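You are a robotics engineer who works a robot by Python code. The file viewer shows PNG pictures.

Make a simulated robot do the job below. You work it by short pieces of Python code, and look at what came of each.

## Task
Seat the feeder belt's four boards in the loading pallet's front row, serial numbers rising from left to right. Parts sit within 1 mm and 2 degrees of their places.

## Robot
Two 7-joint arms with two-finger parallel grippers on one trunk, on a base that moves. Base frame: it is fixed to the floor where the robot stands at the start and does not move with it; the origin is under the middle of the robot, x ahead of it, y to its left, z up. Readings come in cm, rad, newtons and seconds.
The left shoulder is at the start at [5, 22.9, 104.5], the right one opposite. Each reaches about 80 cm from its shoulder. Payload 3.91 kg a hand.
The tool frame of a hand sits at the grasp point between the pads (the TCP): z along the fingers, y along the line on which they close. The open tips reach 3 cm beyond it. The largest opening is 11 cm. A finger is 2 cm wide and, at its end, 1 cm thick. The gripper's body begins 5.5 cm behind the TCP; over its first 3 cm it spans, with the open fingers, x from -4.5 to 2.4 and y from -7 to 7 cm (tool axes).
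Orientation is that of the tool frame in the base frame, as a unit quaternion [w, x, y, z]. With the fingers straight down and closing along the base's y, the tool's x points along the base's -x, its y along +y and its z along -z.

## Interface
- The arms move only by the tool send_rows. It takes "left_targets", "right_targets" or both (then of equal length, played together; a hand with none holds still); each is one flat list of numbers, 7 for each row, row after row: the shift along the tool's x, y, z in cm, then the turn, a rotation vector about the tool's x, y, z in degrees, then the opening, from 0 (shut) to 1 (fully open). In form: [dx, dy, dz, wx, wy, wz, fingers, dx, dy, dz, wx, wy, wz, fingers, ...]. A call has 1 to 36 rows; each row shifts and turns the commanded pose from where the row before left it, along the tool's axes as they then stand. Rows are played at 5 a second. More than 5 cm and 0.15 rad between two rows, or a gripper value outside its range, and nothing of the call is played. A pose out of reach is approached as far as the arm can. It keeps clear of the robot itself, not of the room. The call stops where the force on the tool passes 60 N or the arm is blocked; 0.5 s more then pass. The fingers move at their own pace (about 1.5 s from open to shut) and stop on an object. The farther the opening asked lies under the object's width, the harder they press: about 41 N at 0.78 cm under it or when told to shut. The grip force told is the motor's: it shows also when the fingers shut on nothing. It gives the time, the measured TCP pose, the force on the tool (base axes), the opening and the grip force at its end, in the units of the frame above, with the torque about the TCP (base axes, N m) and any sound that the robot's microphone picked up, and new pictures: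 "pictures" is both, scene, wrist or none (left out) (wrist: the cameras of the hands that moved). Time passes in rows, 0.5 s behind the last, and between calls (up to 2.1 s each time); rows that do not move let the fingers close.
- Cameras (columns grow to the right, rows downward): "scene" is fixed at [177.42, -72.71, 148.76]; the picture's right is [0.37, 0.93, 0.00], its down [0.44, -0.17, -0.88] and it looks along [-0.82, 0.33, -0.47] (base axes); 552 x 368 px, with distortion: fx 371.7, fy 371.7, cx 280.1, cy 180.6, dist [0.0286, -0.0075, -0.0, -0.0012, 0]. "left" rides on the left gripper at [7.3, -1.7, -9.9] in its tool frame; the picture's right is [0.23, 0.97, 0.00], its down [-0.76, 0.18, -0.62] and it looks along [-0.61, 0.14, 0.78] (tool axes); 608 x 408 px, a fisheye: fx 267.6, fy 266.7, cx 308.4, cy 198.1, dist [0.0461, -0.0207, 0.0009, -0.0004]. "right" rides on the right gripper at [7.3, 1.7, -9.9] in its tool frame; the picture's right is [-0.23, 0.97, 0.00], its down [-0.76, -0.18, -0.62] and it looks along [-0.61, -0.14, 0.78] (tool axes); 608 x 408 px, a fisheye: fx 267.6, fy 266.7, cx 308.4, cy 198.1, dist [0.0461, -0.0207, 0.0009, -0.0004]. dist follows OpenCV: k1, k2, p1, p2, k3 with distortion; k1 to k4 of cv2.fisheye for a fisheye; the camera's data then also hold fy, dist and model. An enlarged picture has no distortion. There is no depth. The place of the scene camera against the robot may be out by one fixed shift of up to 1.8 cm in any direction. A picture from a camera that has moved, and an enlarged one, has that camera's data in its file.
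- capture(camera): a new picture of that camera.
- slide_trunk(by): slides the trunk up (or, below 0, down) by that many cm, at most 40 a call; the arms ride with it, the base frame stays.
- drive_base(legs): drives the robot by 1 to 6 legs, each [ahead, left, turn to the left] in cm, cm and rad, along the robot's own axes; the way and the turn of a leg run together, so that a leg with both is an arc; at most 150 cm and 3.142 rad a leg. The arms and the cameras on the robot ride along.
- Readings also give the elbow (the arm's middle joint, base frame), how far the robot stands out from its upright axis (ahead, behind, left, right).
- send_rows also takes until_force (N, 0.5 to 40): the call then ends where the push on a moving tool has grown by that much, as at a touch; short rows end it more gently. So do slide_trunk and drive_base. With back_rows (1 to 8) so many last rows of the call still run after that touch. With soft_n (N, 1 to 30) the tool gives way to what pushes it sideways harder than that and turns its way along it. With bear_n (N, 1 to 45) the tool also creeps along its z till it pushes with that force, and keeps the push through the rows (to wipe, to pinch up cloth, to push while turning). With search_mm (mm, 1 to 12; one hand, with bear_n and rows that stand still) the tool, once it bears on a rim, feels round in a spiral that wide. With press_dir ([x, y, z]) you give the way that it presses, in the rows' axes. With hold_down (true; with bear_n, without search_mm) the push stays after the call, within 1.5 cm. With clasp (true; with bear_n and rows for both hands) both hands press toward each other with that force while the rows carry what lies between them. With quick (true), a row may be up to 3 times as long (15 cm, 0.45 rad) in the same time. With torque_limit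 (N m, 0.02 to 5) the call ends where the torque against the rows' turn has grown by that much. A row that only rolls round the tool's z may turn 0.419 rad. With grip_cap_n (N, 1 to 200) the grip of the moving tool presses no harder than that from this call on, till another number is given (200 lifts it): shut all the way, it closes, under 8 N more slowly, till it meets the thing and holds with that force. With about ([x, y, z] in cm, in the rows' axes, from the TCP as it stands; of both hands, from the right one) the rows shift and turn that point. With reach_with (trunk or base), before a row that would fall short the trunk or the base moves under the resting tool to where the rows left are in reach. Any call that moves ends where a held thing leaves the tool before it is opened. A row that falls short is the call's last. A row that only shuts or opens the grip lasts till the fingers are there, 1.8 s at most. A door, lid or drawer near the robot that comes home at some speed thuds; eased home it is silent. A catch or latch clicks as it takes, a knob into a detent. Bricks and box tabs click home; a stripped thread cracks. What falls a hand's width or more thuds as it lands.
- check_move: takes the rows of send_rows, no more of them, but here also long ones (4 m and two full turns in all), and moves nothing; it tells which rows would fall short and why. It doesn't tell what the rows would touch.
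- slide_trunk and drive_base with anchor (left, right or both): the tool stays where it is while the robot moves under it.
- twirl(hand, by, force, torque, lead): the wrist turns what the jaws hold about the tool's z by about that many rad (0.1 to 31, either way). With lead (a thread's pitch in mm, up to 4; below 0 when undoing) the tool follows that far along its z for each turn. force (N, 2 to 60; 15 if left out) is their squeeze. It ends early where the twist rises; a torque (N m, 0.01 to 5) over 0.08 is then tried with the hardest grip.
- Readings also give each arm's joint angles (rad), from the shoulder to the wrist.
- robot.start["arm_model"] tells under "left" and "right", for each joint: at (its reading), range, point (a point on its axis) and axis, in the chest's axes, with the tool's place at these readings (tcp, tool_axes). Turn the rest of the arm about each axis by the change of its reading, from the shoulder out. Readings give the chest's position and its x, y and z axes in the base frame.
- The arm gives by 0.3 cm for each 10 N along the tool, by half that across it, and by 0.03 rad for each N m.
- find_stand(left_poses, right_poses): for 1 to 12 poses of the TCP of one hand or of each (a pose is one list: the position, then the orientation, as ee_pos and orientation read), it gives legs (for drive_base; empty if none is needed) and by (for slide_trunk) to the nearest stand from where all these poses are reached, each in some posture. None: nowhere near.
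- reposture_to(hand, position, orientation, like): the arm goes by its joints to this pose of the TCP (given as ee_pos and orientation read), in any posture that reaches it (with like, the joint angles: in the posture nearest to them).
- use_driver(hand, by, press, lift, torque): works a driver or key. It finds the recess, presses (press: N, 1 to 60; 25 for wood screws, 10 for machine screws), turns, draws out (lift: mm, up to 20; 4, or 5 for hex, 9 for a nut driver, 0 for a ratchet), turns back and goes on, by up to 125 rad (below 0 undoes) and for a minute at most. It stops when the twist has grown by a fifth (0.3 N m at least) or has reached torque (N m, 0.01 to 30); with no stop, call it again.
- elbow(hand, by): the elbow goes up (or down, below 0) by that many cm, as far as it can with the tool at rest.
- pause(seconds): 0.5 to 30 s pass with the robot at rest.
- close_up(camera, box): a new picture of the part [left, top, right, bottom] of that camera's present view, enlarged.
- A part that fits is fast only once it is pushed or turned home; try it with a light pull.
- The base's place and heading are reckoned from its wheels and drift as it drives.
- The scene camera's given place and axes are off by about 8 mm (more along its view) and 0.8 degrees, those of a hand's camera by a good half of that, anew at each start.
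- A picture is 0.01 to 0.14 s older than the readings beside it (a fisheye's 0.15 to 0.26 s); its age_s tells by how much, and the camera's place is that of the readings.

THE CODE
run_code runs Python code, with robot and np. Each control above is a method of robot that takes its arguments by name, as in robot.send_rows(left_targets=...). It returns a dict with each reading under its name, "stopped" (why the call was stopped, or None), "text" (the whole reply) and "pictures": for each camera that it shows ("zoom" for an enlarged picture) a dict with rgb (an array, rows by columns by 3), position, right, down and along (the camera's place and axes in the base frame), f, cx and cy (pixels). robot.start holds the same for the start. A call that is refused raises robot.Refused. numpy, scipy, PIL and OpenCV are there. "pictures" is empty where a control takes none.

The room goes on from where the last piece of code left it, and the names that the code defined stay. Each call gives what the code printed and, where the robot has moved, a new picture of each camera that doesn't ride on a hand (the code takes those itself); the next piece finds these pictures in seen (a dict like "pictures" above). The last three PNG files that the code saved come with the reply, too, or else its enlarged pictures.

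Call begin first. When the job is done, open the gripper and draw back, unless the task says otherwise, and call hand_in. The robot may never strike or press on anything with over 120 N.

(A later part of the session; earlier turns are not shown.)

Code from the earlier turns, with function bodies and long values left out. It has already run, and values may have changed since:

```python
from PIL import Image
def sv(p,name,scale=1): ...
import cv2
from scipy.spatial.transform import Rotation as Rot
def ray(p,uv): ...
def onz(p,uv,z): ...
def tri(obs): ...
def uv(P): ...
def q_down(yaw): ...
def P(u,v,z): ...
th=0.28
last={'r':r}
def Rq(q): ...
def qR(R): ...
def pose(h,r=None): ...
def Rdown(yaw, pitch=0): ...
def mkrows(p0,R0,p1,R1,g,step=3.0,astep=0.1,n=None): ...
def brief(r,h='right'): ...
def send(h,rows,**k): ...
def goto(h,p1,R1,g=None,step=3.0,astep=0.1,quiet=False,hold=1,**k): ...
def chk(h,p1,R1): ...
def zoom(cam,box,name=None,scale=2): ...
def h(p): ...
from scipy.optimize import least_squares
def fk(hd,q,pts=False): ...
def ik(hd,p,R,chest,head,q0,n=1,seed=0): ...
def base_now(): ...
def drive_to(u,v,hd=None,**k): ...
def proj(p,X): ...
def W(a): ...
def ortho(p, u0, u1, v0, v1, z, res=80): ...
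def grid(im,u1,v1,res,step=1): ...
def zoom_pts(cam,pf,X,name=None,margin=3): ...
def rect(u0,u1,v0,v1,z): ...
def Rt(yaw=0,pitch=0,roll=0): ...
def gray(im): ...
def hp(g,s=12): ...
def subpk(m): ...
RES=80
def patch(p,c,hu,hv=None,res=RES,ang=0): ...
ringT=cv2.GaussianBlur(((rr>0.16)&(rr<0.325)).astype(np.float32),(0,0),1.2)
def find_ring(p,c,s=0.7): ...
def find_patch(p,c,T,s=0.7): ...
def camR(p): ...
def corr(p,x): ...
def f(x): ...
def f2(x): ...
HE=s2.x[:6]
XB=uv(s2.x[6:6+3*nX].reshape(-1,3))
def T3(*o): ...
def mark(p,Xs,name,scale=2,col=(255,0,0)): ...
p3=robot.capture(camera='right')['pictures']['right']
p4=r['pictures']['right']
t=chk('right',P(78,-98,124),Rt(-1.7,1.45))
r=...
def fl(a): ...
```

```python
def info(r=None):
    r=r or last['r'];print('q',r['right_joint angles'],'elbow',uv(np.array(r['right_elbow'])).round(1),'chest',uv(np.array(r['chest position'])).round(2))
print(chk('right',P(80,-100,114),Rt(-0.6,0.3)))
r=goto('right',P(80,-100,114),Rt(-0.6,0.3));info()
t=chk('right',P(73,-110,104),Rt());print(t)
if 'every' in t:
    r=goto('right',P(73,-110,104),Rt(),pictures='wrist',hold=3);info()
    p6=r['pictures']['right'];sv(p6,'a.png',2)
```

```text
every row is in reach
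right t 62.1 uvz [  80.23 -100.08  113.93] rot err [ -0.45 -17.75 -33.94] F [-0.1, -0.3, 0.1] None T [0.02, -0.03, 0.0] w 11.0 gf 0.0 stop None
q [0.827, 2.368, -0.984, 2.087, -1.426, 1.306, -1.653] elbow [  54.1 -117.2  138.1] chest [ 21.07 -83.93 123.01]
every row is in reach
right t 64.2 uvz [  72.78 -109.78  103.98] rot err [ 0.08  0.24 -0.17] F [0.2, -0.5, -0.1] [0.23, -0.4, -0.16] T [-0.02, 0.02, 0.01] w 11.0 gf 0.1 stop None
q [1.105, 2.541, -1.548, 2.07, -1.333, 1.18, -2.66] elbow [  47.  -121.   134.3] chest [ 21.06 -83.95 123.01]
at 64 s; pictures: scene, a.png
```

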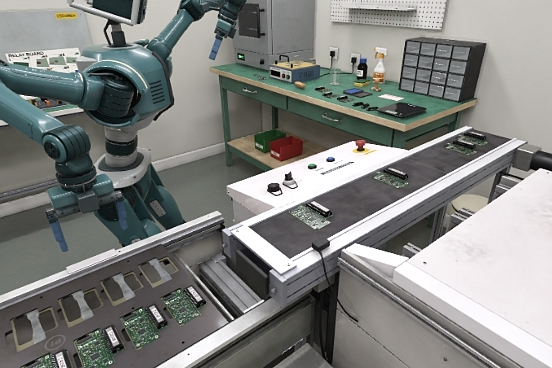

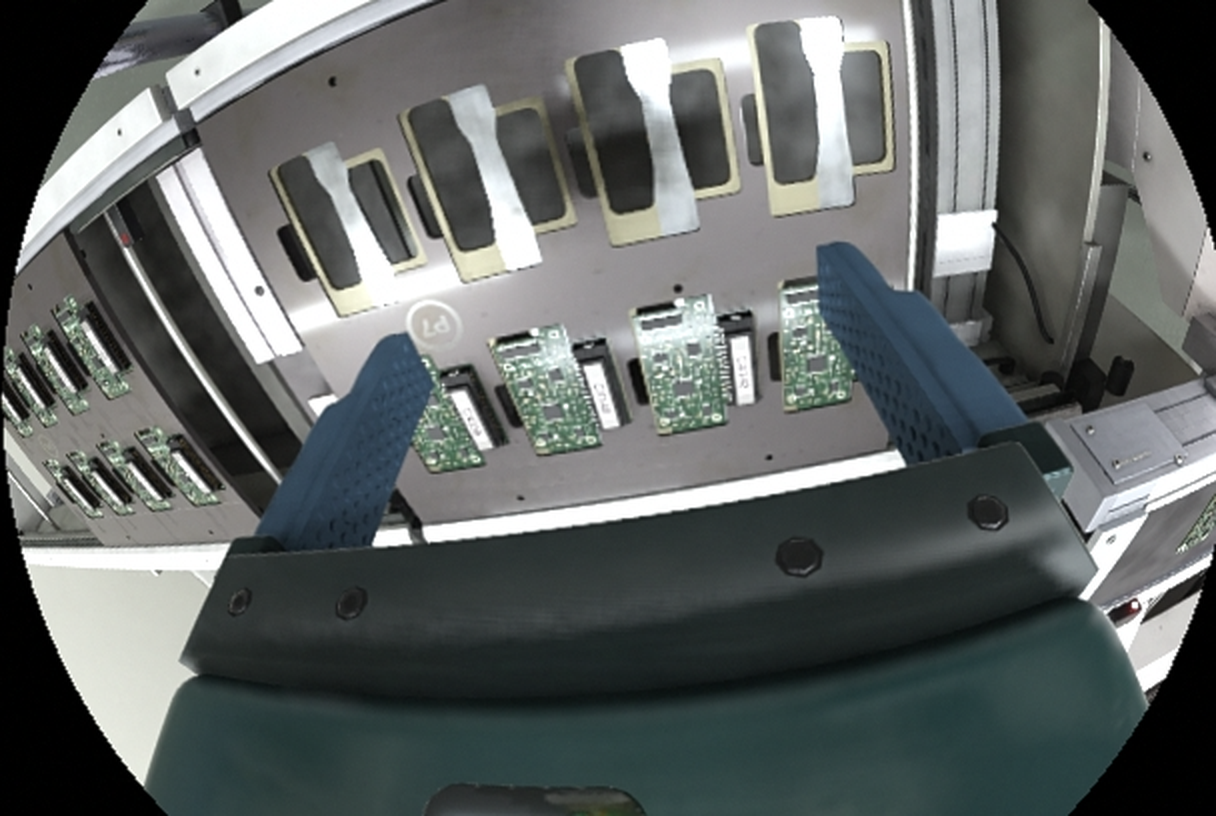

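```python
# board model: origin at connector centre on the board's top face
ang0=np.arctan2(XB[2,1]-XB[0,1],XB[2,0]-XB[0,0]);print(np.degrees(ang0))
O=np.array([95.92,-64.76,XB[0,2]])
Rb0=Rot.from_euler('z',ang0)
BM=Rb0.inv().apply(XB-O);BM[[0,1,2,3,6,7],2]=0;print(BM)
for a,b in [((678,288),(666,87)),((768,457),(757,273)),((521,497),(518,319))]:
    X,res=tri([(corr(p6,HE),h(a)),(corr(p3,HE),h(b))]);print(uv(X),res)
c6=corr(p6,HE)
grid(ortho(c6,58,100,-135,-90,84.5,26),100,-90,26,2).save('a.png')
```

```text
0.23290475313082643
[[-4.58  -2.006  0.   ]
 [-2.869 -5.727  0.   ]
 [ 4.655 -2.006  0.   ]
 [ 4.152 -5.713  0.   ]
 [-1.022  0.002  1.414]
 [ 1.084 -0.004  1.414]
 [-2.682 -3.124  0.   ]
 [-2.694 -4.607  0.   ]]
[  80.187 -107.573   85.32 ] [0.059 0.059]
[  95.762 -103.005   85.261] [0.122 0.122]
[  95.858 -122.971   85.072] [0.061 0.061]
at 64 s; pictures: a.png
```

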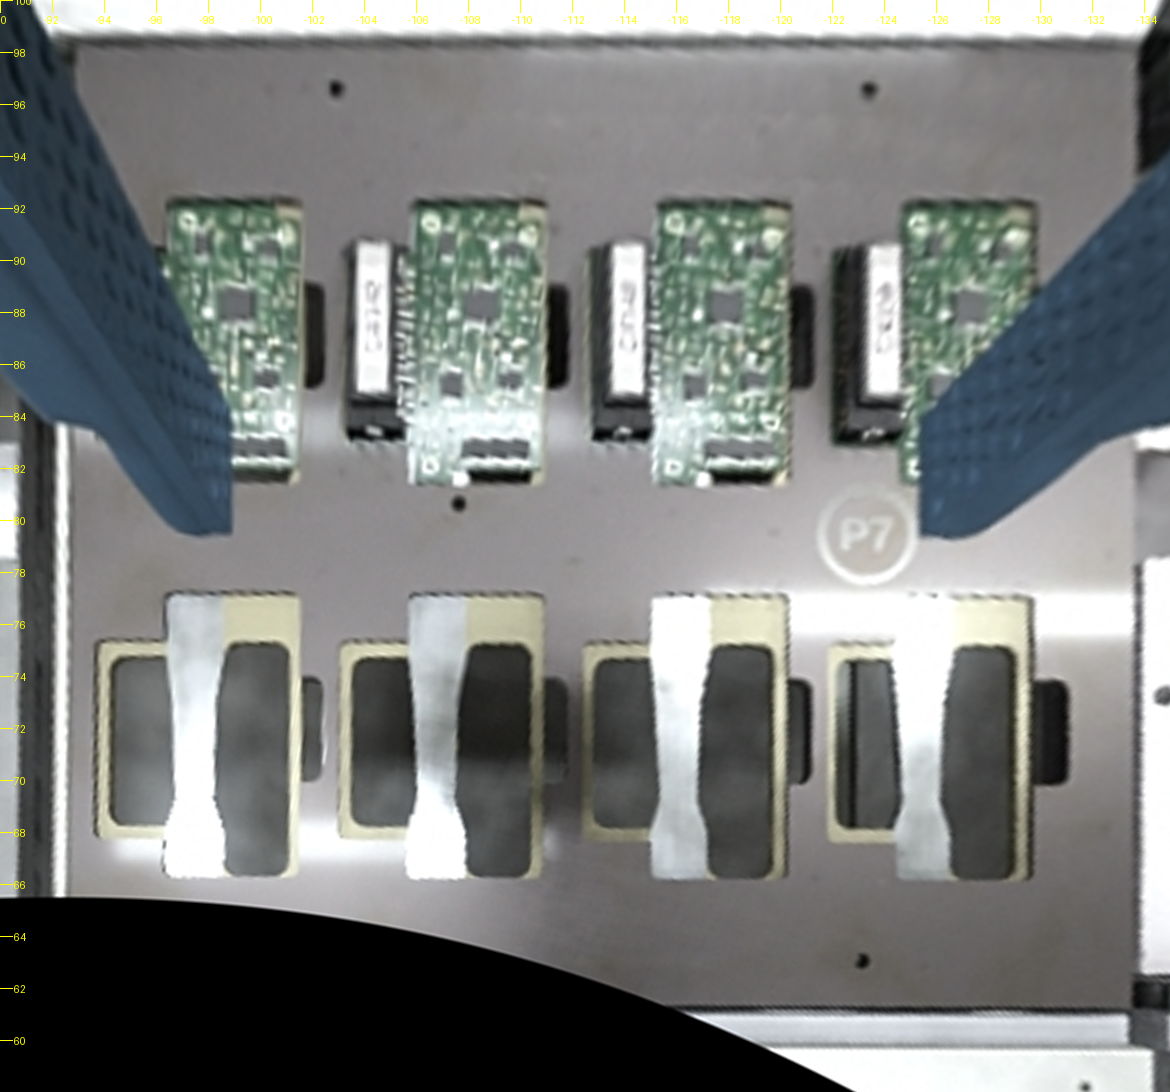

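```python
post=np.array([52,-135.5])
for (bu,bv,hdg) in [(21,-84,1.0),(15,-84,1.0),(20,-78,0.6),(15,-76,0.6),(20,-72,0.3)]:
    print(bu,bv,hdg)
    for tv in (-95.4,-122.7):
        for tz in (88.5,98):
            s=ik('right',P(71.5,tv,tz),Rt(),P(bu,bv,120),th+hdg,np.array([1.2,1.6,-1.4,1.8,-1.5,1.3,-2.4]))[0]
            print('  ',tv,tz,round(s[0],2),s[1].round(2),round(s[2],2),s[3].round(0),round(np.linalg.norm(s[3][:2]-post)))
for tv in (-95.4,-122.7): print(chk('right',P(71.5,tv,88.5),Rt()))
```

```text
21 -84 1.0
   -95.4 88.5 0.01 [ 0.32  2.07 -1.27  2.2  -1.65  0.58 -1.87] 0.32 [  65. -110.  133.] 28
   -95.4 98 0.01 [ 0.94  2.24 -1.37  2.29 -1.48  1.09 -2.07] 0.22 [  57. -118.  131.] 18
   -122.7 88.5 0.74 [ 1.46  2.56 -2.01  1.71 -1.55  1.06 -3.  ] 0.0 [  45. -123.  122.] 14
   -122.7 98 2.31 [ 1.14  2.57 -1.78  1.77 -1.31  1.1  -3.  ] 0.0 [  46. -121.  130.] 15
15 -84 1.0
   -95.4 88.5 0.0 [ 0.43  1.99 -1.26  1.98 -1.46  0.71 -2.12] 0.53 [  59. -111.  130.] 25
   -95.4 98 0.01 [ 0.87  2.13 -1.3   2.06 -1.4   1.12 -2.2 ] 0.44 [  54. -116.  130.] 19
   -122.7 88.5 1.22 [ 1.55  2.41 -1.98  1.53 -1.56  1.15 -3.  ] 0.0 [  44. -122.  120.] 15
   -122.7 98 1.24 [ 1.54  2.49 -1.67  1.6  -1.57  1.45 -3.  ] 0.0 [  42. -123.  121.] 16
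20 -78 0.6
   -95.4 88.5 0.0 [ 0.39  1.56 -0.81  1.99 -1.76  1.19 -2.09] 0.53 [  56. -119.  119.] 17
   -95.4 98 0.0 [ 0.05  1.86 -0.35  2.07 -1.44  1.17 -2.13] 0.44 [  55. -118.  128.] 18
   -122.7 88.5 0.13 [ 1.47  1.99 -1.93  1.55 -1.52  1.12 -3.  ] 0.0 [  44. -124.  120.] 14
   -122.7 98 0.08 [ 1.42  2.08 -1.61  1.63 -1.51  1.4  -3.  ] 0.0 [  42. -125.  122.] 15
15 -76 0.6
   -95.4 88.5 0.0 [ 0.7   1.51 -1.06  1.78 -1.7   1.23 -2.26] 0.73 [  52. -116.  118.] 20
   -95.4 98 0.0 [-0.12  1.83 -0.18  1.86 -1.4   1.21 -2.29] 0.65 [  51. -115.  127.] 20
   -122.7 88.5 2.09 [ 1.67  1.88 -2.04  1.37 -1.57  1.19 -3.  ] 0.0 [  43. -121.  118.] 17
   -122.7 98 1.97 [ 1.52  1.94 -1.64  1.44 -1.57  1.45 -3.  ] 0.0 [  41. -122.  120.] 18
20 -72 0.3
   -95.4 88.5 0.0 [ 1.2   1.22 -1.51  1.76 -1.75  1.31 -2.28] 0.7 [  51. -116.  116.] 19
   -95.4 98 0.0 [ 1.49  1.27 -1.57  1.84 -1.61  1.5  -2.27] 0.5 [  51. -117.  119.] 19
   -122.7 88.5 2.02 [ 0.21  1.53 -0.57  1.35 -1.57  1.2  -3.  ] 0.0 [  43. -121.  118.] 17
   -122.7 98 1.88 [ 1.21  1.63 -1.33  1.42 -1.56  1.45 -3.  ] 0.0 [  41. -122.  120.] 17
every row is in reach
right hand would fall short: row 7 (row 7: joint 2, 7 at its end (1 is at the shoulder); short by 1.1 cm and 0.0 rad; another posture of the arm reaches the last pose; with reach_with the robot looks for a place from which the rows are in reach)
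at 64 s; pictures: scene
```

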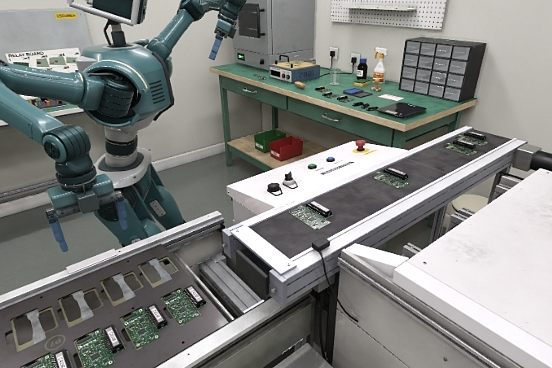

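```python
Y=np.pi/2
for (bu,bv,hdg,tg) in [(21,-78,0.8,[(71.5,-95.4,88.5),(71.5,-95.4,98),(71.5,-122.7,88.5),(71.5,-122.7,98),(82,-85,112)]),(22,-58,0.8,[(96,-65,104),(96,-65,112),(82,-65,112)]),(22,-10,0.8,[(94,3,104),(94,12,104),(94,12,112)]),(22,-6,0.8,[(94,12,104),(94,12,112)])]:
    print(bu,bv,hdg)
    for t in tg:
            s=ik('right',P(*t),Rt(Y),P(bu,bv,123),th+hdg,np.array([1.2,1.6,-1.4,1.8,-1.5,1.3,2.2]))[0]
            print('  ',t,round(s[0],2),s[1].round(2),round(s[2],2),s[3].round(0),round(np.linalg.norm(s[3][:2]-post)))
```

```text
21 -78 0.8
   (71.5, -95.4, 88.5) 0.02 [ 0.52  1.85 -1.3   2.07 -1.73  0.78  2.7 ] 0.3 [  61. -114.  129.] 24
   (71.5, -95.4, 98) 0.01 [ 0.51  2.09 -1.1   2.19 -1.46  0.9   2.55] 0.33 [  57. -114.  135.] 22
   (71.5, -122.7, 88.5) 0.0 [-0.13  1.97 -1.56  1.51  0.28  0.48  0.55] 0.59 [  63. -110.  133.] 28
   (71.5, -122.7, 98) 0.0 [-0.08  2.23 -1.61  1.62  0.2   0.62  0.61] 0.34 [  60. -107.  140.] 29
   (82, -85, 112) 0.01 [ 1.62  1.51 -1.37  1.75 -1.52  1.82  2.61] 0.19 [  66. -109.  124.] 30
22 -58 0.8
   (96, -65, 104) 0.01 [ 1.59  1.23 -1.61  1.08 -1.56  1.56  2.22] 0.44 [ 71. -82. 123.] 57
   (96, -65, 112) 0.01 [ 1.87  1.2  -1.74  1.04 -1.54  1.72  2.2 ] 0.29 [ 71. -81. 126.] 58
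   (82, -65, 112) 0.01 [ 1.55  1.53 -1.3   1.79 -1.51  1.82  2.64] 0.19 [ 66. -90. 123.] 48
22 -10 0.8
   (94, 3, 104) 0.01 [ 1.62  0.73 -1.71  0.78 -1.47  1.53  2.42] 0.48 [ 73. -18. 124.] 119
   (94, 12, 104) 1.08 [ 1.57  0.29 -1.53  0.16 -1.61  1.55  2.23] 0.12 [ 68.  -6. 123.] 131
   (94, 12, 112) 1.52 [ 1.7   0.29 -1.55  0.15 -1.61  1.68  2.23] 0.11 [ 68.  -6. 127.] 131
22 -6 0.8
   (94, 12, 104) 0.01 [ 1.59  0.5  -1.65  0.46 -1.5   1.55  2.33] 0.43 [ 71.  -7. 123.] 130
   (94, 12, 112) 0.05 [ 1.73  0.44 -1.68  0.35 -1.48  1.69  2.28] 0.31 [ 70.  -6. 127.] 131
at 64 s; pictures: none, as the robot has not moved
```

```python
r=goto('right',P(77,-97,111),Rt());info()
rows=[0,0,0,0,0,22.5,1.0]*12
t=robot.check_move(right_targets=rows)['text'];print(t)
if 'every' in t:
    r=send('right',rows);brief(r);info()
    drive_to(21,-77,0.8);brief(last['r']);info()
```

```text
right t 66.0 uvz [ 76.87 -96.99 111.12] rot err [-0.03  0.23  0.17] F [-0.2, 0.0, -0.1] None T [0.0, 0.01, -0.03] w 11.0 gf 0.1 stop None
q [0.944, 2.274, -1.065, 2.049, -1.218, 1.4, -2.306] elbow [  55.9 -118.1  134.7] chest [ 20.99 -83.89 122.95]
every row is in reach
right t 68.8 uvz [ 77.03 -97.26 111.12] rot err [ 0.23  0.16 89.64] F [-0.8, 0.4, 0.1] None T [-0.01, -0.01, 0.0] w 11.0 gf 0.1 stop None
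q [0.648, 2.395, -1.009, 2.046, -1.049, 1.171, 2.304] elbow [  55.1 -114.4  140.9] chest [ 21.1  -83.93 123.08]
base [ 20.92 -77.06 123.04] 0.804 None [44.9, 29.5, 48.1, 60.7] 70.8
right t 70.8 uvz [  73.47 -100.6   111.21] rot err [ 0.11  0.14 79.22] F [0.1, -0.1, -0.3] None T [0.03, 0.0, -0.02] w 11.0 gf 0.0 stop None
q [0.648, 2.393, -1.009, 2.046, -1.049, 1.171, 2.299] elbow [  48.3 -113.3  141.1] chest [ 20.92 -77.06 123.04]
at 71 s; pictures: scene
```

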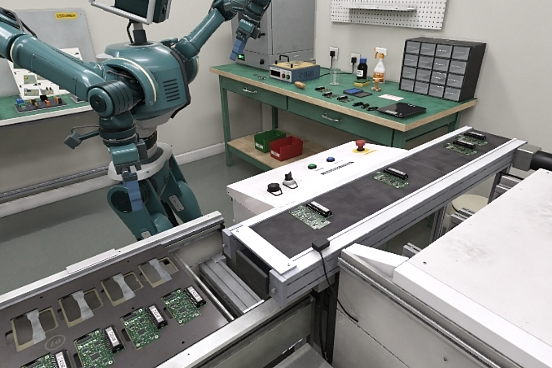

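```python
def safe_goto(p,R,**k):
    t=chk('right',p,R)
    if 'every row' not in t: raise RuntimeError(t)
    return goto('right',p,R,**k)
def cz(pf,X,name=None): return corr(zoom_pts('right',pf,X,name),HE)
r=safe_goto(P(74,-104.5,96),Rt(Y),pictures='wrist',hold=3);info()
pf=corr(r['pictures']['right'],HE);sv(pf,'a.png',2)
zA=cz(pf,rect(65.5,77.5,-111.5,-102.5,85.2))
zB=cz(pf,rect(80,92.5,-111.5,-102.5,85.2))
grid(ortho(zA,64.5,78.5,-113,-101,85.2,80),78.5,-101,80).save('b.png')
grid(ortho(zB,79,93,-113,-101,85.2,80),93,-101,80).save('c.png')
SV=[dict(f=pf,A=zA,B=zB)]
```

```text
right t 72.7 uvz [  73.82 -104.53   95.95] rot err [ 0.25  0.04 89.8 ] F [0.7, -0.1, -0.4] [0.13, 0.13, -0.15] T [-0.01, -0.01, -0.03] w 11.0 gf 0.0 stop None
q [0.621, 2.149, -1.407, 1.962, -1.295, 0.794, 2.121] elbow [  54.5 -114.2  135.2] chest [ 20.91 -77.04 123.07]
at 73 s; pictures: scene, a.png, b.png, c.png
```

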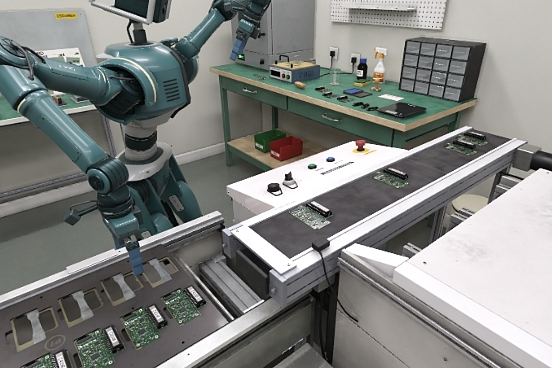

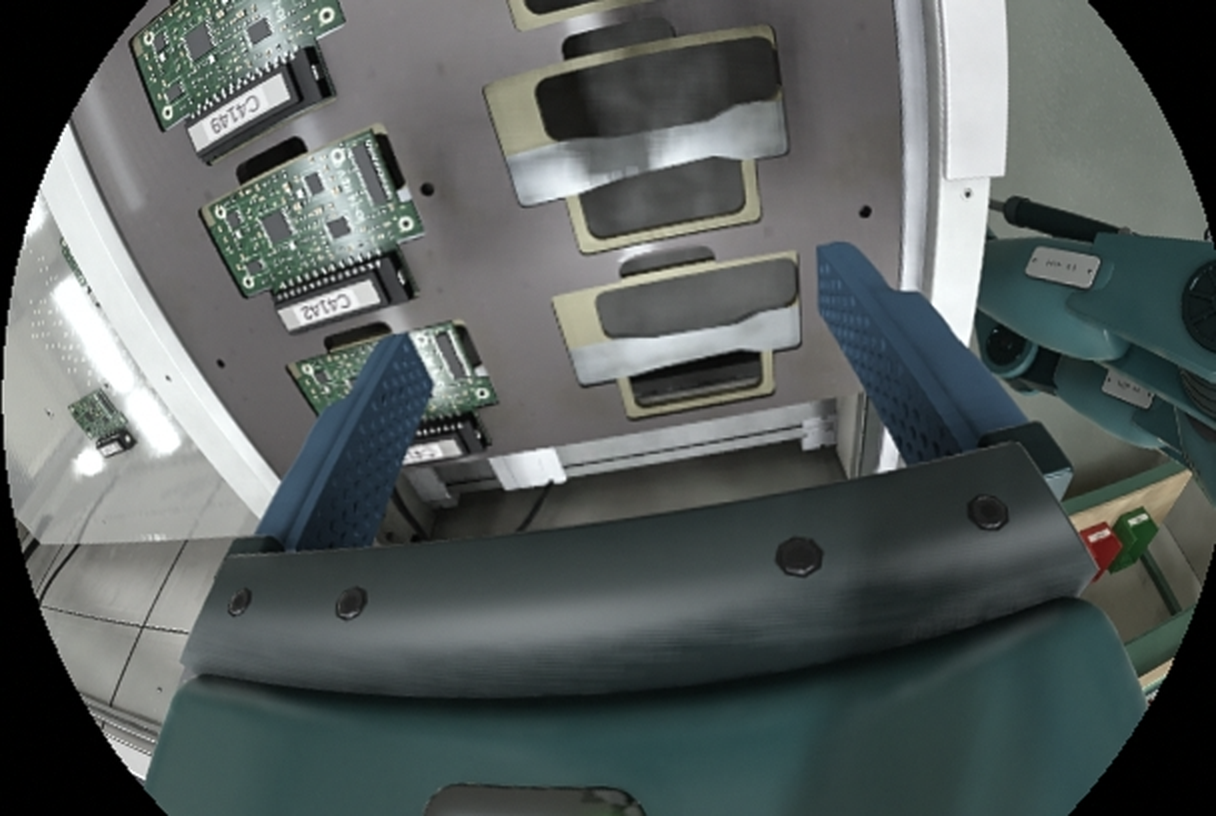

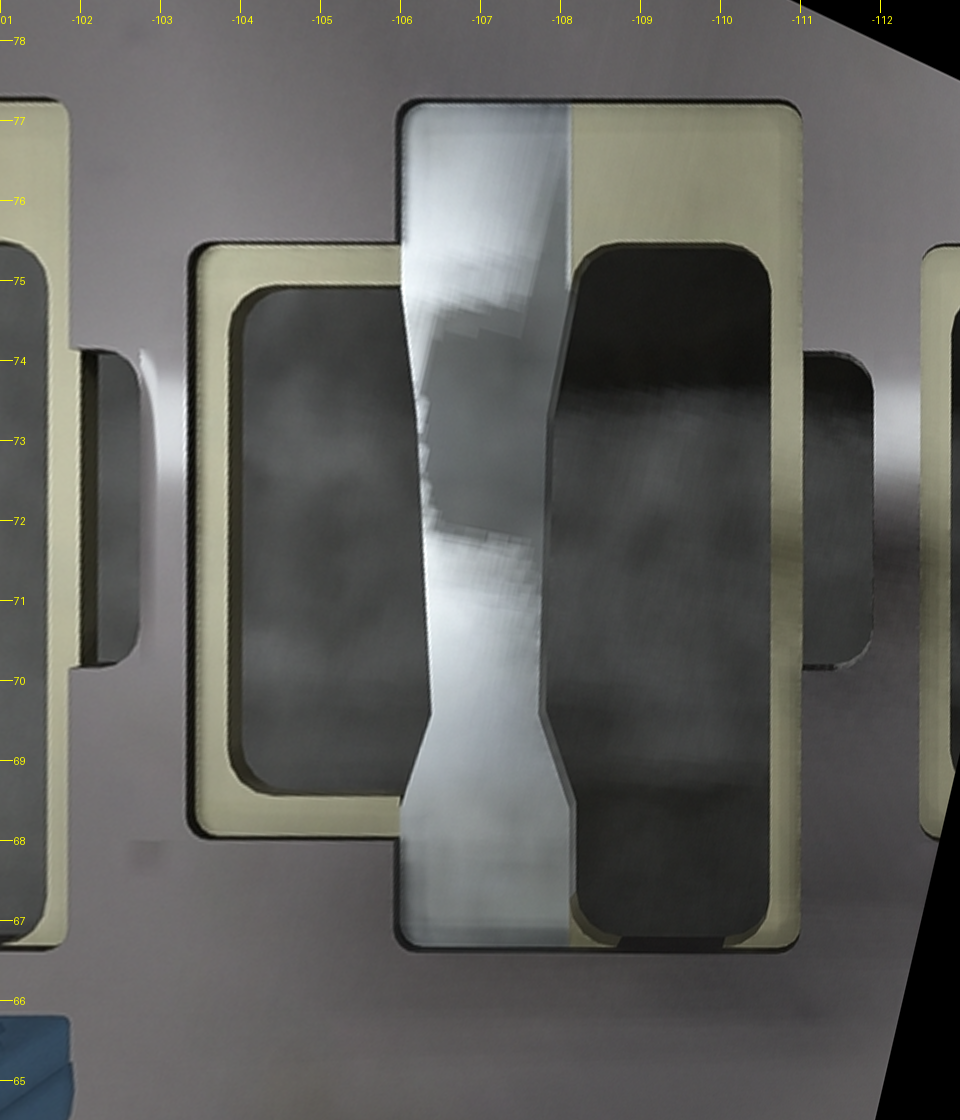

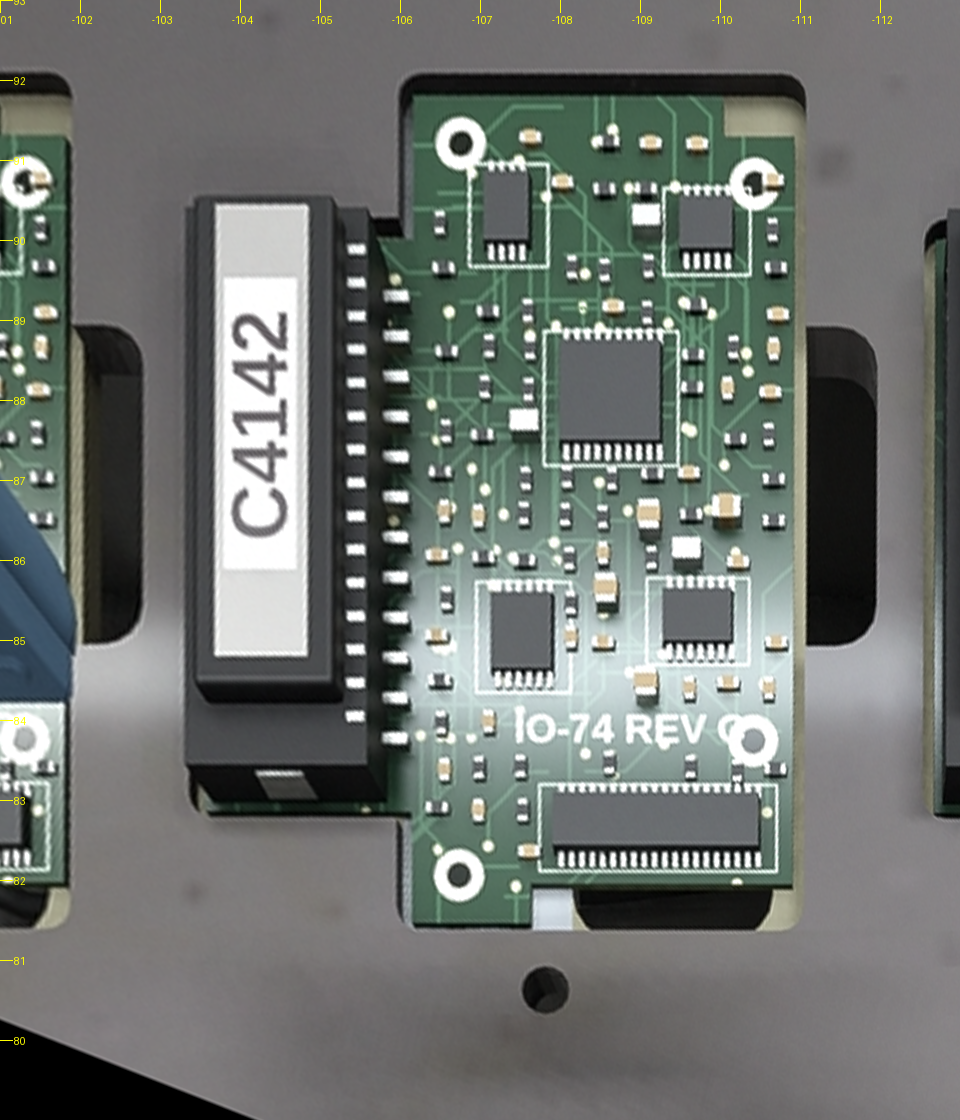

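```python
PV=[-95.4,-104.5,-113.6,-122.7]
SV[0]['k']=1
def survey(k,u,dv,z):
    r=safe_goto(P(u,PV[k]+dv,z),Rt(Y),pictures='wrist',hold=3);info()
    pf=corr(r['pictures']['right'],HE)
    d=dict(f=pf,k=k,A=cz(pf,rect(65.5,77.5,PV[k]-7,PV[k]+2,85.2)),B=cz(pf,rect(80,92.5,PV[k]-7,PV[k]+2,85.2)))
    SV.append(d)
survey(0,74,0,95)
survey(0,82,-4,95)
survey(1,82,-4,95)
survey(2,82,-4,95)
survey(2,74,0,95)
print(chk('right',P(74,PV[3],95),Rt(Y)))
ims=[ortho(d[n],*( (64.5,78.5) if n=='A' else (79,93)),PV[d['k']]-8,PV[d['k']]+3,85.2,18) for n in 'BA' for d in SV]
n=len(SV);Image.fromarray(np.vstack([np.hstack(ims[:n]),np.hstack(ims[n:])])).save('a.png')
```

```text
right t 74.2 uvz [ 74.15 -95.46  94.92] rot err [-0.38 -0.05 89.9 ] F [0.4, -0.8, -0.1] [0.05, -0.05, 0.01] T [0.0, 0.01, -0.01] w 11.0 gf 0.1 stop None
q [0.557, 1.977, -1.19, 2.058, -1.515, 0.899, 2.517] elbow [  58.4 -113.1  132.7] chest [ 21.09 -77.06 123.16]
right t 75.6 uvz [ 81.89 -99.44  95.12] rot err [-0.02  0.13 90.38] F [-0.7, -0.8, -0.2] [0.52, -0.01, -0.15] T [0.03, -0.01, -0.02] w 11.0 gf 0.1 stop None
q [0.571, 1.878, -1.155, 1.702, -1.346, 0.997, 2.187] elbow [  60.2 -112.3  129.9] chest [ 21.1  -77.06 123.16]
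right t 77.0 uvz [  82.14 -108.41   94.98] rot err [-0.02  0.13 89.8 ] F [0.5, -0.4, 0.0] [0.05, -0.29, -0.21] T [0.02, 0.02, -0.01] w 11.0 gf 0.1 stop None
q [0.602, 1.963, -1.351, 1.552, -1.143, 0.913, 1.861] elbow [  58.4 -113.6  131.8] chest [ 21.08 -77.07 123.16]
right t 78.5 uvz [  81.98 -117.65   94.83] rot err [ 0.29 -0.22 90.06] F [0.4, -0.1, -0.1] [-0.07, -0.4, 0.04] T [-0.01, 0.03, 0.01] w 11.0 gf 0.1 stop None
q [0.709, 1.979, -1.567, 1.318, -0.944, 0.929, 1.499] elbow [  57.3 -114.5  130.7] chest [ 20.92 -77.15 122.92]
right t 79.8 uvz [  73.96 -113.52   95.01] rot err [-0.25 -0.04 90.06] F [-0.4, 0.3, -0.5] [-0.22, 0.35, 0.12] T [0.02, 0.0, 0.0] w 11.0 gf 0.0 stop None
q [0.63, 2.176, -1.599, 1.766, -1.066, 0.712, 1.724] elbow [  53.5 -114.5  136.3] chest [ 21.04 -77.01 123.19]
every row is in reach
at 80 s; pictures: scene, a.png
```

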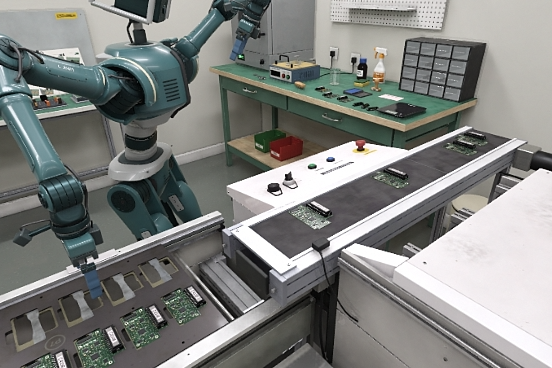

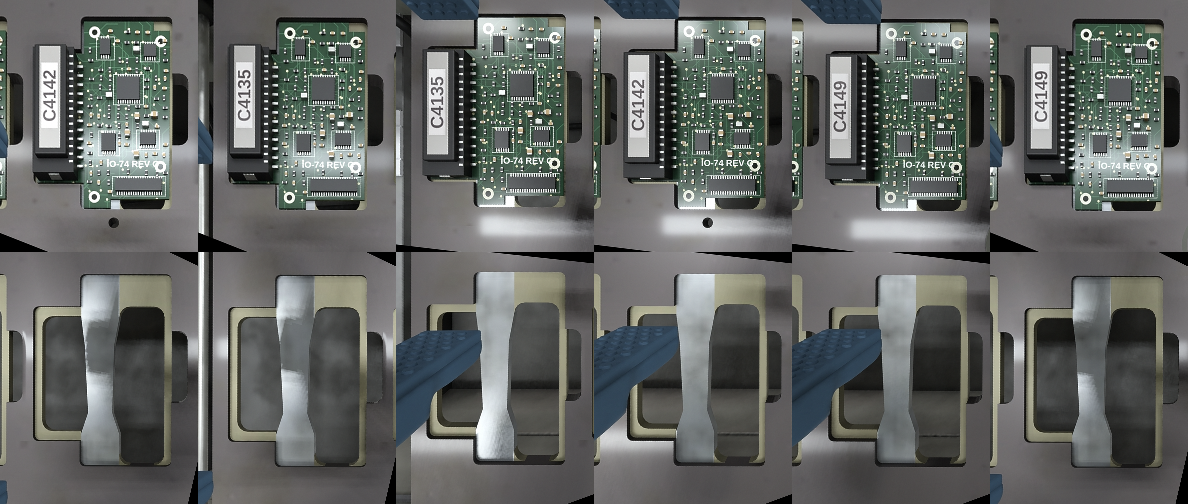

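```python
survey(3,74,0,95)
survey(3,82,2,95)
survey(2,72,3,92.5)
survey(1,70,2,93)
d=SV[6];grid(ortho(d['A'],64.5,78.5,PV[3]-8.5,PV[3]+3,85.2,80),78.5,PV[3]+3,80).save('a.png')
d=SV[7];grid(ortho(d['B'],79,93,PV[3]-8.5,PV[3]+3,85.2,80),93,PV[3]+3,80).save('b.png')
```

```text
right t 81.3 uvz [  74.07 -122.79   94.89] rot err [ 0.38  0.05 89.97] F [-0.4, 0.2, -0.3] [0.12, -0.3, 0.19] T [-0.05, 0.0, 0.01] w 11.0 gf 0.1 stop None
q [0.834, 2.161, -1.815, 1.466, -0.915, 0.829, 1.361] elbow [  51.7 -116.4  133.3] chest [ 21.05 -77.02 123.2 ]
right t 82.7 uvz [  81.83 -120.69   95.09] rot err [-0.11 -0.14 89.97] F [-0.2, -0.2, -0.2] [0.07, 0.01, -0.05] T [-0.02, 0.0, 0.02] w 11.0 gf 0.1 stop None
q [0.778, 1.967, -1.648, 1.222, -0.915, 0.958, 1.405] elbow [  57.2 -114.8  130.2] chest [ 21.06 -77.01 123.2 ]
right t 84.3 uvz [  72.16 -110.46   92.55] rot err [-0.  -0.  89.9] F [1.0, -0.6, -0.2] [-0.59, -0.29, 0.16] T [-0.01, 0.0, 0.0] w 11.0 gf 0.1 stop None
q [0.593, 2.142, -1.607, 1.868, -1.18, 0.614, 1.887] elbow [  54.6 -114.4  135.5] chest [ 21.05 -77.01 123.17]
right t 85.6 uvz [  69.91 -102.68   92.97] rot err [ 0.11  0.14 89.97] F [-0.2, 0.1, 0.6] [-0.4, 0.23, 0.11] T [-0.01, -0.02, -0.01] w 11.0 gf 0.0 stop None
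q [0.44, 2.142, -1.408, 2.101, -1.431, 0.581, 2.314] elbow [  56.2 -112.8  136.7] chest [ 21.05 -77.01 123.18]
at 86 s; pictures: scene, a.png, b.png
```

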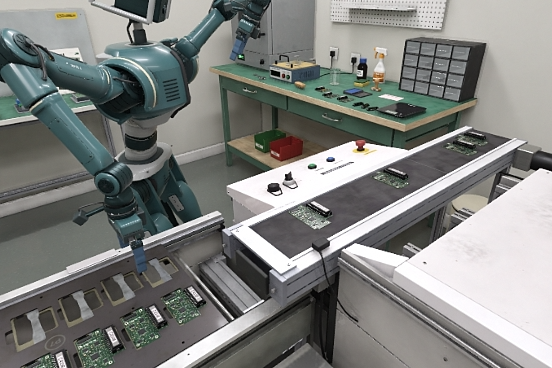

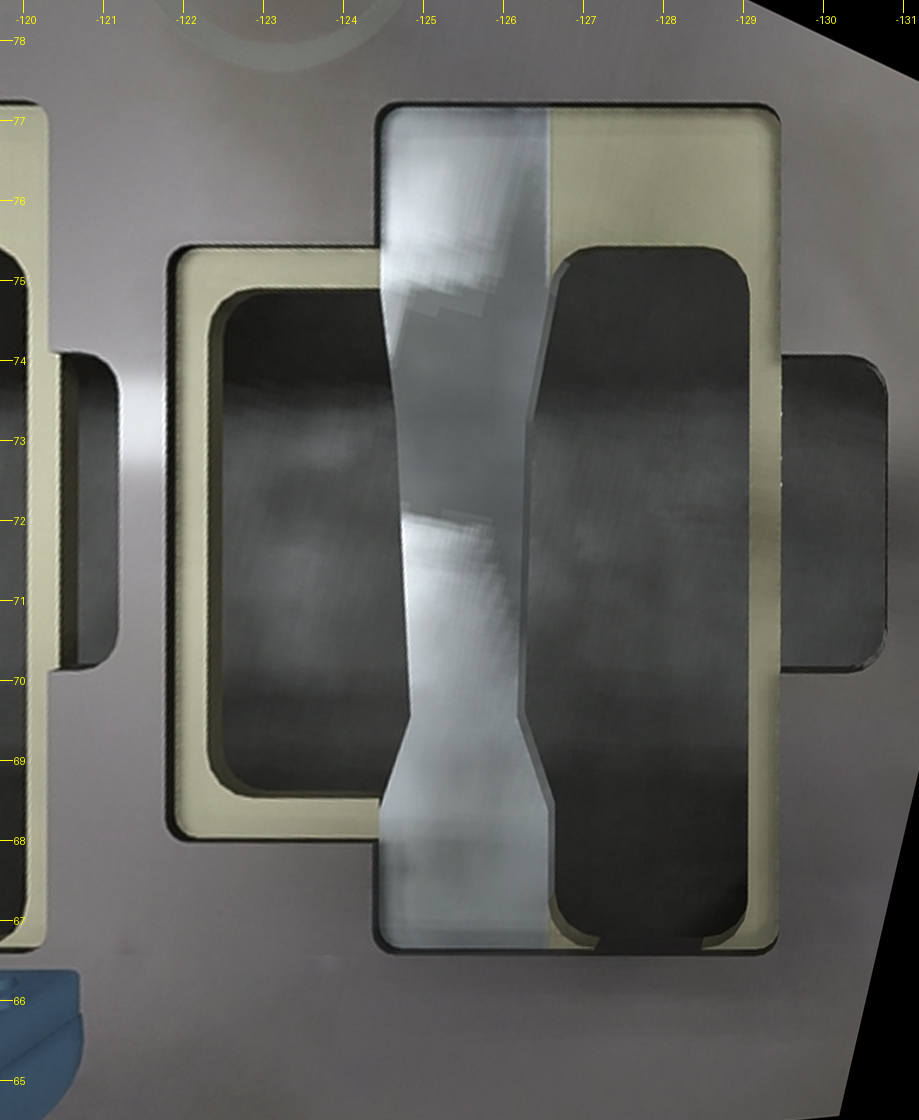

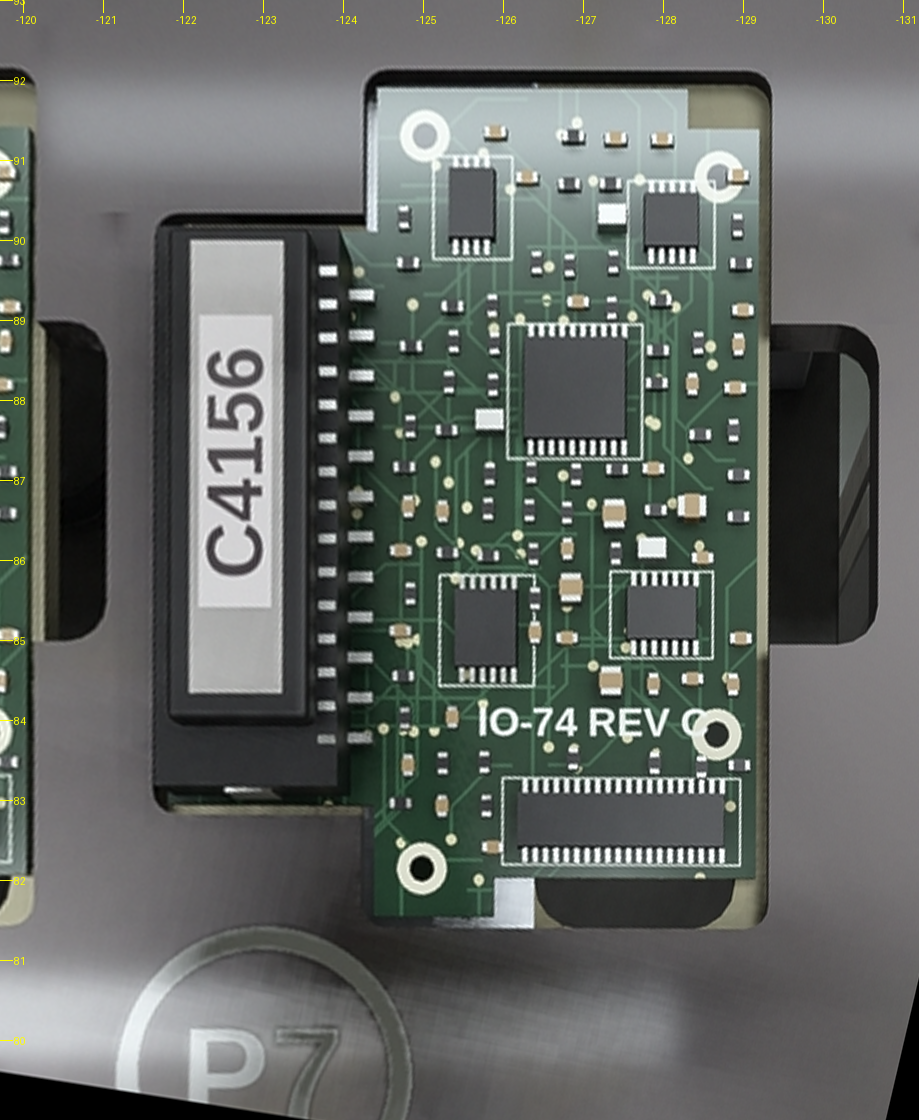

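```python
# generic object pose: (R: Rotation obj->world, t)
def toW(T,X): return T[0].apply(X)+T[1]
def opatch(p,T,xs,ys,z):
    a,b=np.meshgrid(xs,ys,indexing='ij')
    q=proj(p,toW(T,np.stack([a,b,np.full_like(a,z)],-1).reshape(-1,3))).reshape(a.shape+(2,)).astype(np.float32)
    H,Wd=p['rgb'].shape[:2]
    ok=(q[...,0]>2)&(q[...,0]<Wd-3)&(q[...,1]>2)&(q[...,1]<H-3)
    return cv2.remap(p['rgb'],q[...,0],q[...,1],cv2.INTER_CUBIC),ok
def hit(p,T,q,z):
    d=T[0].inv().apply(ray(p,q));c=T[0].inv().apply(p['position']-T[1])
    return c+d*((z-c[2])/d[:,2])[:,None]
def oring(p,T,c,s=0.5):
    n=int((0.4+s)*RES);a=np.arange(-n,n+1)/RES
    im,ok=opatch(p,T,c[0]+a,c[1]+a,c[2])
    if ok.mean()<0.8: return None,0
    m=cv2.matchTemplate(im.astype(np.float32).min(2),ringT,cv2.TM_CCOEFF_NORMED);x,y,sc=subpk(m);k=(m.shape[0]-1)/2
    return proj(p,toW(T,[c[0]+(y-k)/RES,c[1]+(x-k)/RES,c[2]]))[0],sc
def bluish(im):
    im=im.astype(float);return (im[...,2]>im[...,0]*1.35+5)&(im[...,2]>im[...,1]*1.08)
def oedge(p,T,axis,off,sgn,a0,a1,z=0,s=0.2,thr=4):
    # edge at coordinate[axis]=off, outside toward sgn; averaged over a0..a1 on the other axis
    n=np.arange(s+0.04,-s-0.04,-0.005)*sgn+off;l=np.arange(a0,a1,0.02)
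    im,ok=opatch(p,T,n,l,z) if axis==0 else opatch(p,T,l,n,z)
    if not ok.all(): return None
    if axis==1: im=im.transpose(1,0,2)
    if bluish(im[:20]).mean()>0.2: return None
    pr=cv2.GaussianBlur(im.astype(np.float32).mean(1),(1,0),sigmaX=0.01,sigmaY=1.5)
    g=np.linalg.norm(np.gradient(pr,axis=0),axis=1)*4
    for i in range(6,len(g)-6):
        if g[i]>=g[i-5:i+6].max() and g[i]>max(thr*2,0.22*g.max()):
            di=.5*(g[i-1]-g[i+1])/(g[i-1]-2*g[i]+g[i+1]);e=n[i]-sgn*0.005*di
            X=[e,l.mean(),z] if axis==0 else [l.mean(),e,z]
            return proj(p,toW(T,X))[0]
    return None
# rim: name -> (axis, sign, segments)
RIM=dict(far=(0,1,[(-5.8,-4.8),(-4.8,-3.8),(-3.0,-1.8)]),near=(0,-1,[(-3.2,-2.5),(-2.5,-1.8)]),tfar=(0,1,[(-0.9,0),(0,0.9)]),tnear=(0,-1,[(-0.9,0),(0,0.9)]),
         right=(1,-1,[(-4.7,-3.5),(-3.5,-2.2),(2.7,3.8),(3.8,4.9)]),mleft=(1,1,[(3.95,4.9),(-4.9,-4.2)]),left=(1,1,[(-3.3,-2),(-2,-.7),(-.7,.6),(1.8,3.1)]))
RN=list(RIM);rim=np.array([5.39,-5.29,3.6,-3.88,-6.35,-1.27,1.33]);pv=9.2;pu=14.8;dep=-0.15
def pock(k,row): return np.array([row*pu,-k*pv,0])
def padj(T,x): return (Rot.from_rotvec(x[3:6])*T[0],T[1]+x[:3])
def rim_obs(p,T,k,row,names=RN,s=0.2):
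    o=[];c=pock(k,row)
    for nme in names:
        ax,sg,segs=RIM[nme]
        for a0,a1 in segs:
            q=oedge(p,T,ax,c[ax]+rim[RN.index(nme)],sg,a0+c[1-ax],a1+c[1-ax],s=s)
            if q is not None: o.append(('e',p,q,k,row,RN.index(nme)))
    return o
def ring_obs(p,T,k,s=0.5):
    o=[]
    for j in range(4):
        q,sc=oring(p,T,pock(k,1)+BM[j]+[0,0,dep],s)
        if sc>0.45: o.append(('r',p,q,k,1,j))
    return o
T0=(Rot.from_euler('z',th),P(71.89,-95.48,85.2))
for d in SV:
    T=T0;o=ring_obs(d['B'],T,d['k'])
    e=np.array([hit(a[1],T,a[2],dep)[0]-pock(a[3],1)-BM[a[5]] for a in o])
    m=np.median(e,0);m[2]=0;d['T']=(T[0],T[1]+T[0].apply(m))
    d['o']=o+rim_obs(d['A'],d['T'],d['k'],0,s=0.25)+rim_obs(d['B'],d['T'],d['k'],1,['far','near','right'],s=0.25)
    print(d['k'],len(o),m.round(2),len(d['o']))
def resid(o,T,rim,pu,pv,dep,bk):
    out=[]
    for ty,p,q,k,row,j in o:
        c=np.array([row*pu,-k*pv,0])
        if ty=='e':
            ax=RIM[RN[j]][0];out.append(hit(p,T,q,0)[0,ax]-c[ax]-rim[j])
        else:
            b=BM[j];a=bk[k,2]
            e=hit(p,T,q,dep)[0,:2]-c[:2]-bk[k,:2]-[b[0]-a*b[1],b[1]+a*b[0]];out+=list(e*2)
    return np.array(out)
def unpack(x): return x[:7],x[7],x[8],x[9],x[10:22].reshape(4,3),x[22:].reshape(-1,6)
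def fP(x):
    rm,a,b,c,bk,D=unpack(x)
    return np.concatenate([resid(d['o'],padj(d['T'],D[i]),rm,a,b,c,bk)/0.01 for i,d in enumerate(SV)]+[bk.mean(0)[:2]/1e-3,(bk[:,:2]/0.1).ravel(),(D[:,3:5]/0.004).ravel()])
sP=least_squares(fP,np.r_[rim,pu,pv,dep,np.zeros(12+6*len(SV))],loss='cauchy',f_scale=2,x_scale='jac',max_nfev=25)
rm,a,b,c,bk,D=unpack(sP.x);print(dict(zip(RN,rm.round(3))),a,b,c);print(bk*[1,1,57.3])
for i,d in enumerate(SV):
    T=padj(d['T'],D[i]);e=resid(d['o'],T,rm,a,b,c,bk);print(d['k'],uv(T[1]+T[0].apply([0,-d['k']*b,0])),np.degrees((Rot.from_euler('z',-th)*T[0]).as_rotvec()).round(2),np.median(abs(e)).round(4),(abs(e)>0.04).sum())
```

```text
1 4 [ 0.   -0.02  0.  ] 32
0 4 [-0.04  0.04  0.  ] 32
0 4 [0.14 0.03 0.  ] 29
1 4 [-0.   -0.02  0.  ] 28
2 4 [-0.11 -0.13  0.  ] 28
2 4 [-0.11 -0.    0.  ] 32
3 4 [-0.05 -0.06  0.  ] 32
3 4 [0.04 0.12 0.  ] 30
2 4 [ 0.07 -0.    0.  ] 30
1 4 [-0.05  0.01  0.  ] 31
{'far': np.float64(5.39), 'near': np.float64(-5.29), 'tfar': np.float64(3.6), 'tnear': np.float64(-3.88), 'right': np.float64(-6.35), 'mleft': np.float64(-1.194), 'left': np.float64(1.399)} 14.79999999990777 9.200000000021992 -0.15000000011924394
[[-0.  0. -0.]
 [-0. -0. -0.]
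 [-0. -0. -0.]
 [-0. -0. -0.]]
1 [  71.89  -104.704   85.2  ] [ 0.  0. -0.] 0.0178 8
0 [ 71.847 -95.443  85.2  ] [-0.  0. -0.] 0.0192 7
0 [ 72.032 -95.454  85.2  ] [-0. -0. -0.] 0.0383 15
1 [  71.886 -104.698   85.2  ] [ 0.  0. -0.] 0.0188 6
2 [  71.775 -114.009   85.2  ] [0. 0. 0.] 0.042 16
2 [  71.781 -113.883   85.2  ] [ 0.  0. -0.] 0.0195 7
3 [  71.842 -123.144   85.2  ] [ 0.  0. -0.] 0.0164 6
3 [  71.926 -122.964   85.2  ] [-0. -0. -0.] 0.0238 3
2 [  71.964 -113.882   85.2  ] [0. 0. 0.] 0.0349 13
1 [  71.837 -104.669   85.2  ] [ 0. -0. -0.] 0.032 9
at 86 s; pictures: none, as the robot has not moved
```

```python
def gn(f,x0,iters=8,c=2.0,robust=None):
    x=np.array(x0,float)
    for it in range(iters):
        r0=f(x);J=np.stack([(f(x+np.eye(len(x))[i]*1e-5)-r0)/1e-5 for i in range(len(x))],1)
        cc=c*max(1,4-it)
        w=1/(1+(r0/cc)**2)
        if robust is not None: w[robust:]=1
        x=x-np.linalg.solve(J.T@(J*w[:,None])+1e-6*np.eye(len(x)),J.T@(w*r0))
    return x
nres=sum(len(resid(d['o'],d['T'],rim,pu,pv,dep,np.zeros((4,3)))) for d in SV)
xP=gn(fP,np.r_[rim,pu,pv,dep,np.zeros(12+6*len(SV))],robust=nres,c=1.5)
rm,a,b,c,bk,D=unpack(xP);print(dict(zip(RN,rm.round(3).tolist())),a,b,c);print(bk*[1,1,57.3])
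for i,d in enumerate(SV):
    T=padj(d['T'],D[i]);e=resid(d['o'],T,rm,a,b,c,bk);print(d['k'],uv(T[1]+T[0].apply([0,-d['k']*b,0])),np.degrees((Rot.from_euler('z',-th)*T[0]).as_rotvec()).round(2),np.median(abs(e)).round(4),(abs(e)>0.04).sum())
    print('    ',[(RN[o[5]],o[4],round(float(resid([o],T,rm,a,b,c,bk)[0]),2)) for o in d['o'] if o[0]=='e' and abs(resid([o],T,rm,a,b,c,bk)[0])>0.03])
```

```text
{'far': 5.4, 'near': -5.341, 'tfar': 3.595, 'tnear': -3.935, 'right': -6.372, 'mleft': -1.255, 'left': 1.357} 14.852552280304408 9.178739586120159 -0.13798966038781843
[[ 0.001 -0.002 -0.049]
 [-0.     0.001 -0.033]
 [-0.    -0.    -0.026]
 [-0.001  0.002 -0.032]]
1 [  71.905 -104.644   85.087] [-0.09 -0.09 -0.18] 0.0015 2
     [('right', 1, 0.13), ('right', 1, 0.14)]
0 [ 71.865 -95.384  85.109] [ 0.05 -0.03 -0.17] 0.0018 1
     [('right', 1, 0.16)]
0 [ 71.986 -95.416  85.15 ] [-0.06 -0.19 -0.16] 0.0015 2
     [('right', 1, 0.08), ('right', 1, 0.08)]
1 [  71.868 -104.62    85.095] [-0.05 -0.11 -0.19] 0.0014 2
     [('right', 1, 0.08), ('right', 1, 0.08)]
2 [  71.797 -113.875   85.035] [-0.05 -0.04 -0.29] 0.0018 1
     [('right', 1, 0.07)]
2 [  71.82  -113.818   85.097] [ 0.08  0.01 -0.19] 0.001 0
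     []
3 [  71.865 -123.076   85.073] [-0.06 -0.13 -0.21] 0.0015 2
     [('right', 0, 0.14), ('right', 0, 0.14)]
3 [  71.901 -122.897   85.122] [-0.05 -0.14 -0.25] 0.0012 1
     [('near', 1, 0.13)]
2 [  72.049 -113.801   85.094] [ 0.01  0.06 -0.31] 0.0027 2
     [('mleft', 0, -0.04), ('near', 1, 0.08)]
1 [  71.847 -104.596   85.128] [ 0.05 -0.09 -0.27] 0.0018 1
     [('mleft', 0, -0.06)]
at 86 s; pictures: none, as the robot has not moved
```

```python
rim,pu,pv,dep=rm.copy(),a,b,c
Tp=padj(SV[0]['T'],D[0]);Tp=(Rot.from_euler('z',th-0.004),Tp[1].copy())
r=safe_goto(P(74,-98,112),Rt(Y))
r=safe_goto(P(84,-82,114),Rt(Y));info()
drive_to(21,-40)
drive_to(21,-16,1.0,until_force=15)
brief(last['r']);info()
pf=corr(robot.capture(camera='right')['pictures']['right'],HE);sv(pf,'a.png',2)
```

```text
right t 87.6 uvz [ 74.11 -97.85 111.99] rot err [ 0.11  0.14 89.8 ] F [0.8, 0.2, -0.3] None T [-0.01, 0.01, -0.03] w 11.0 gf 0.1 stop None
right t 89.5 uvz [ 83.79 -82.13 114.02] rot err [-0.22 -0.29 90.38] F [0.5, 0.3, -0.8] None T [0.0, -0.03, -0.01] w 11.0 gf 0.1 stop None
q [-0.209, 2.203, -0.042, 1.644, -0.956, 1.279, 2.407] elbow [  63.1 -102.8  140.3] chest [ 20.98 -77.12 123.17]
base [ 20.53 -40.23 123.04] 0.8 None [45.7, 29.5, 48.1, 54.8] 92.7
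base [ 20.99 -16.32 123.06] 0.994 None [45.7, 29.5, 48.1, 54.8] 99.9
right t 99.9 uvz [ 83.74  -9.31 114.18] rot err [ -0.33  -0.44 101.28] F [-0.1, 0.4, 0.0] None T [-0.03, 0.01, 0.03] w 11.0 gf 0.0 stop None
q [-0.211, 2.203, -0.042, 1.642, -0.956, 1.279, 2.405] elbow [ 67.  -33.3 140.4] chest [ 20.99 -16.32 123.06]
at 100 s; pictures: scene, a.png
```

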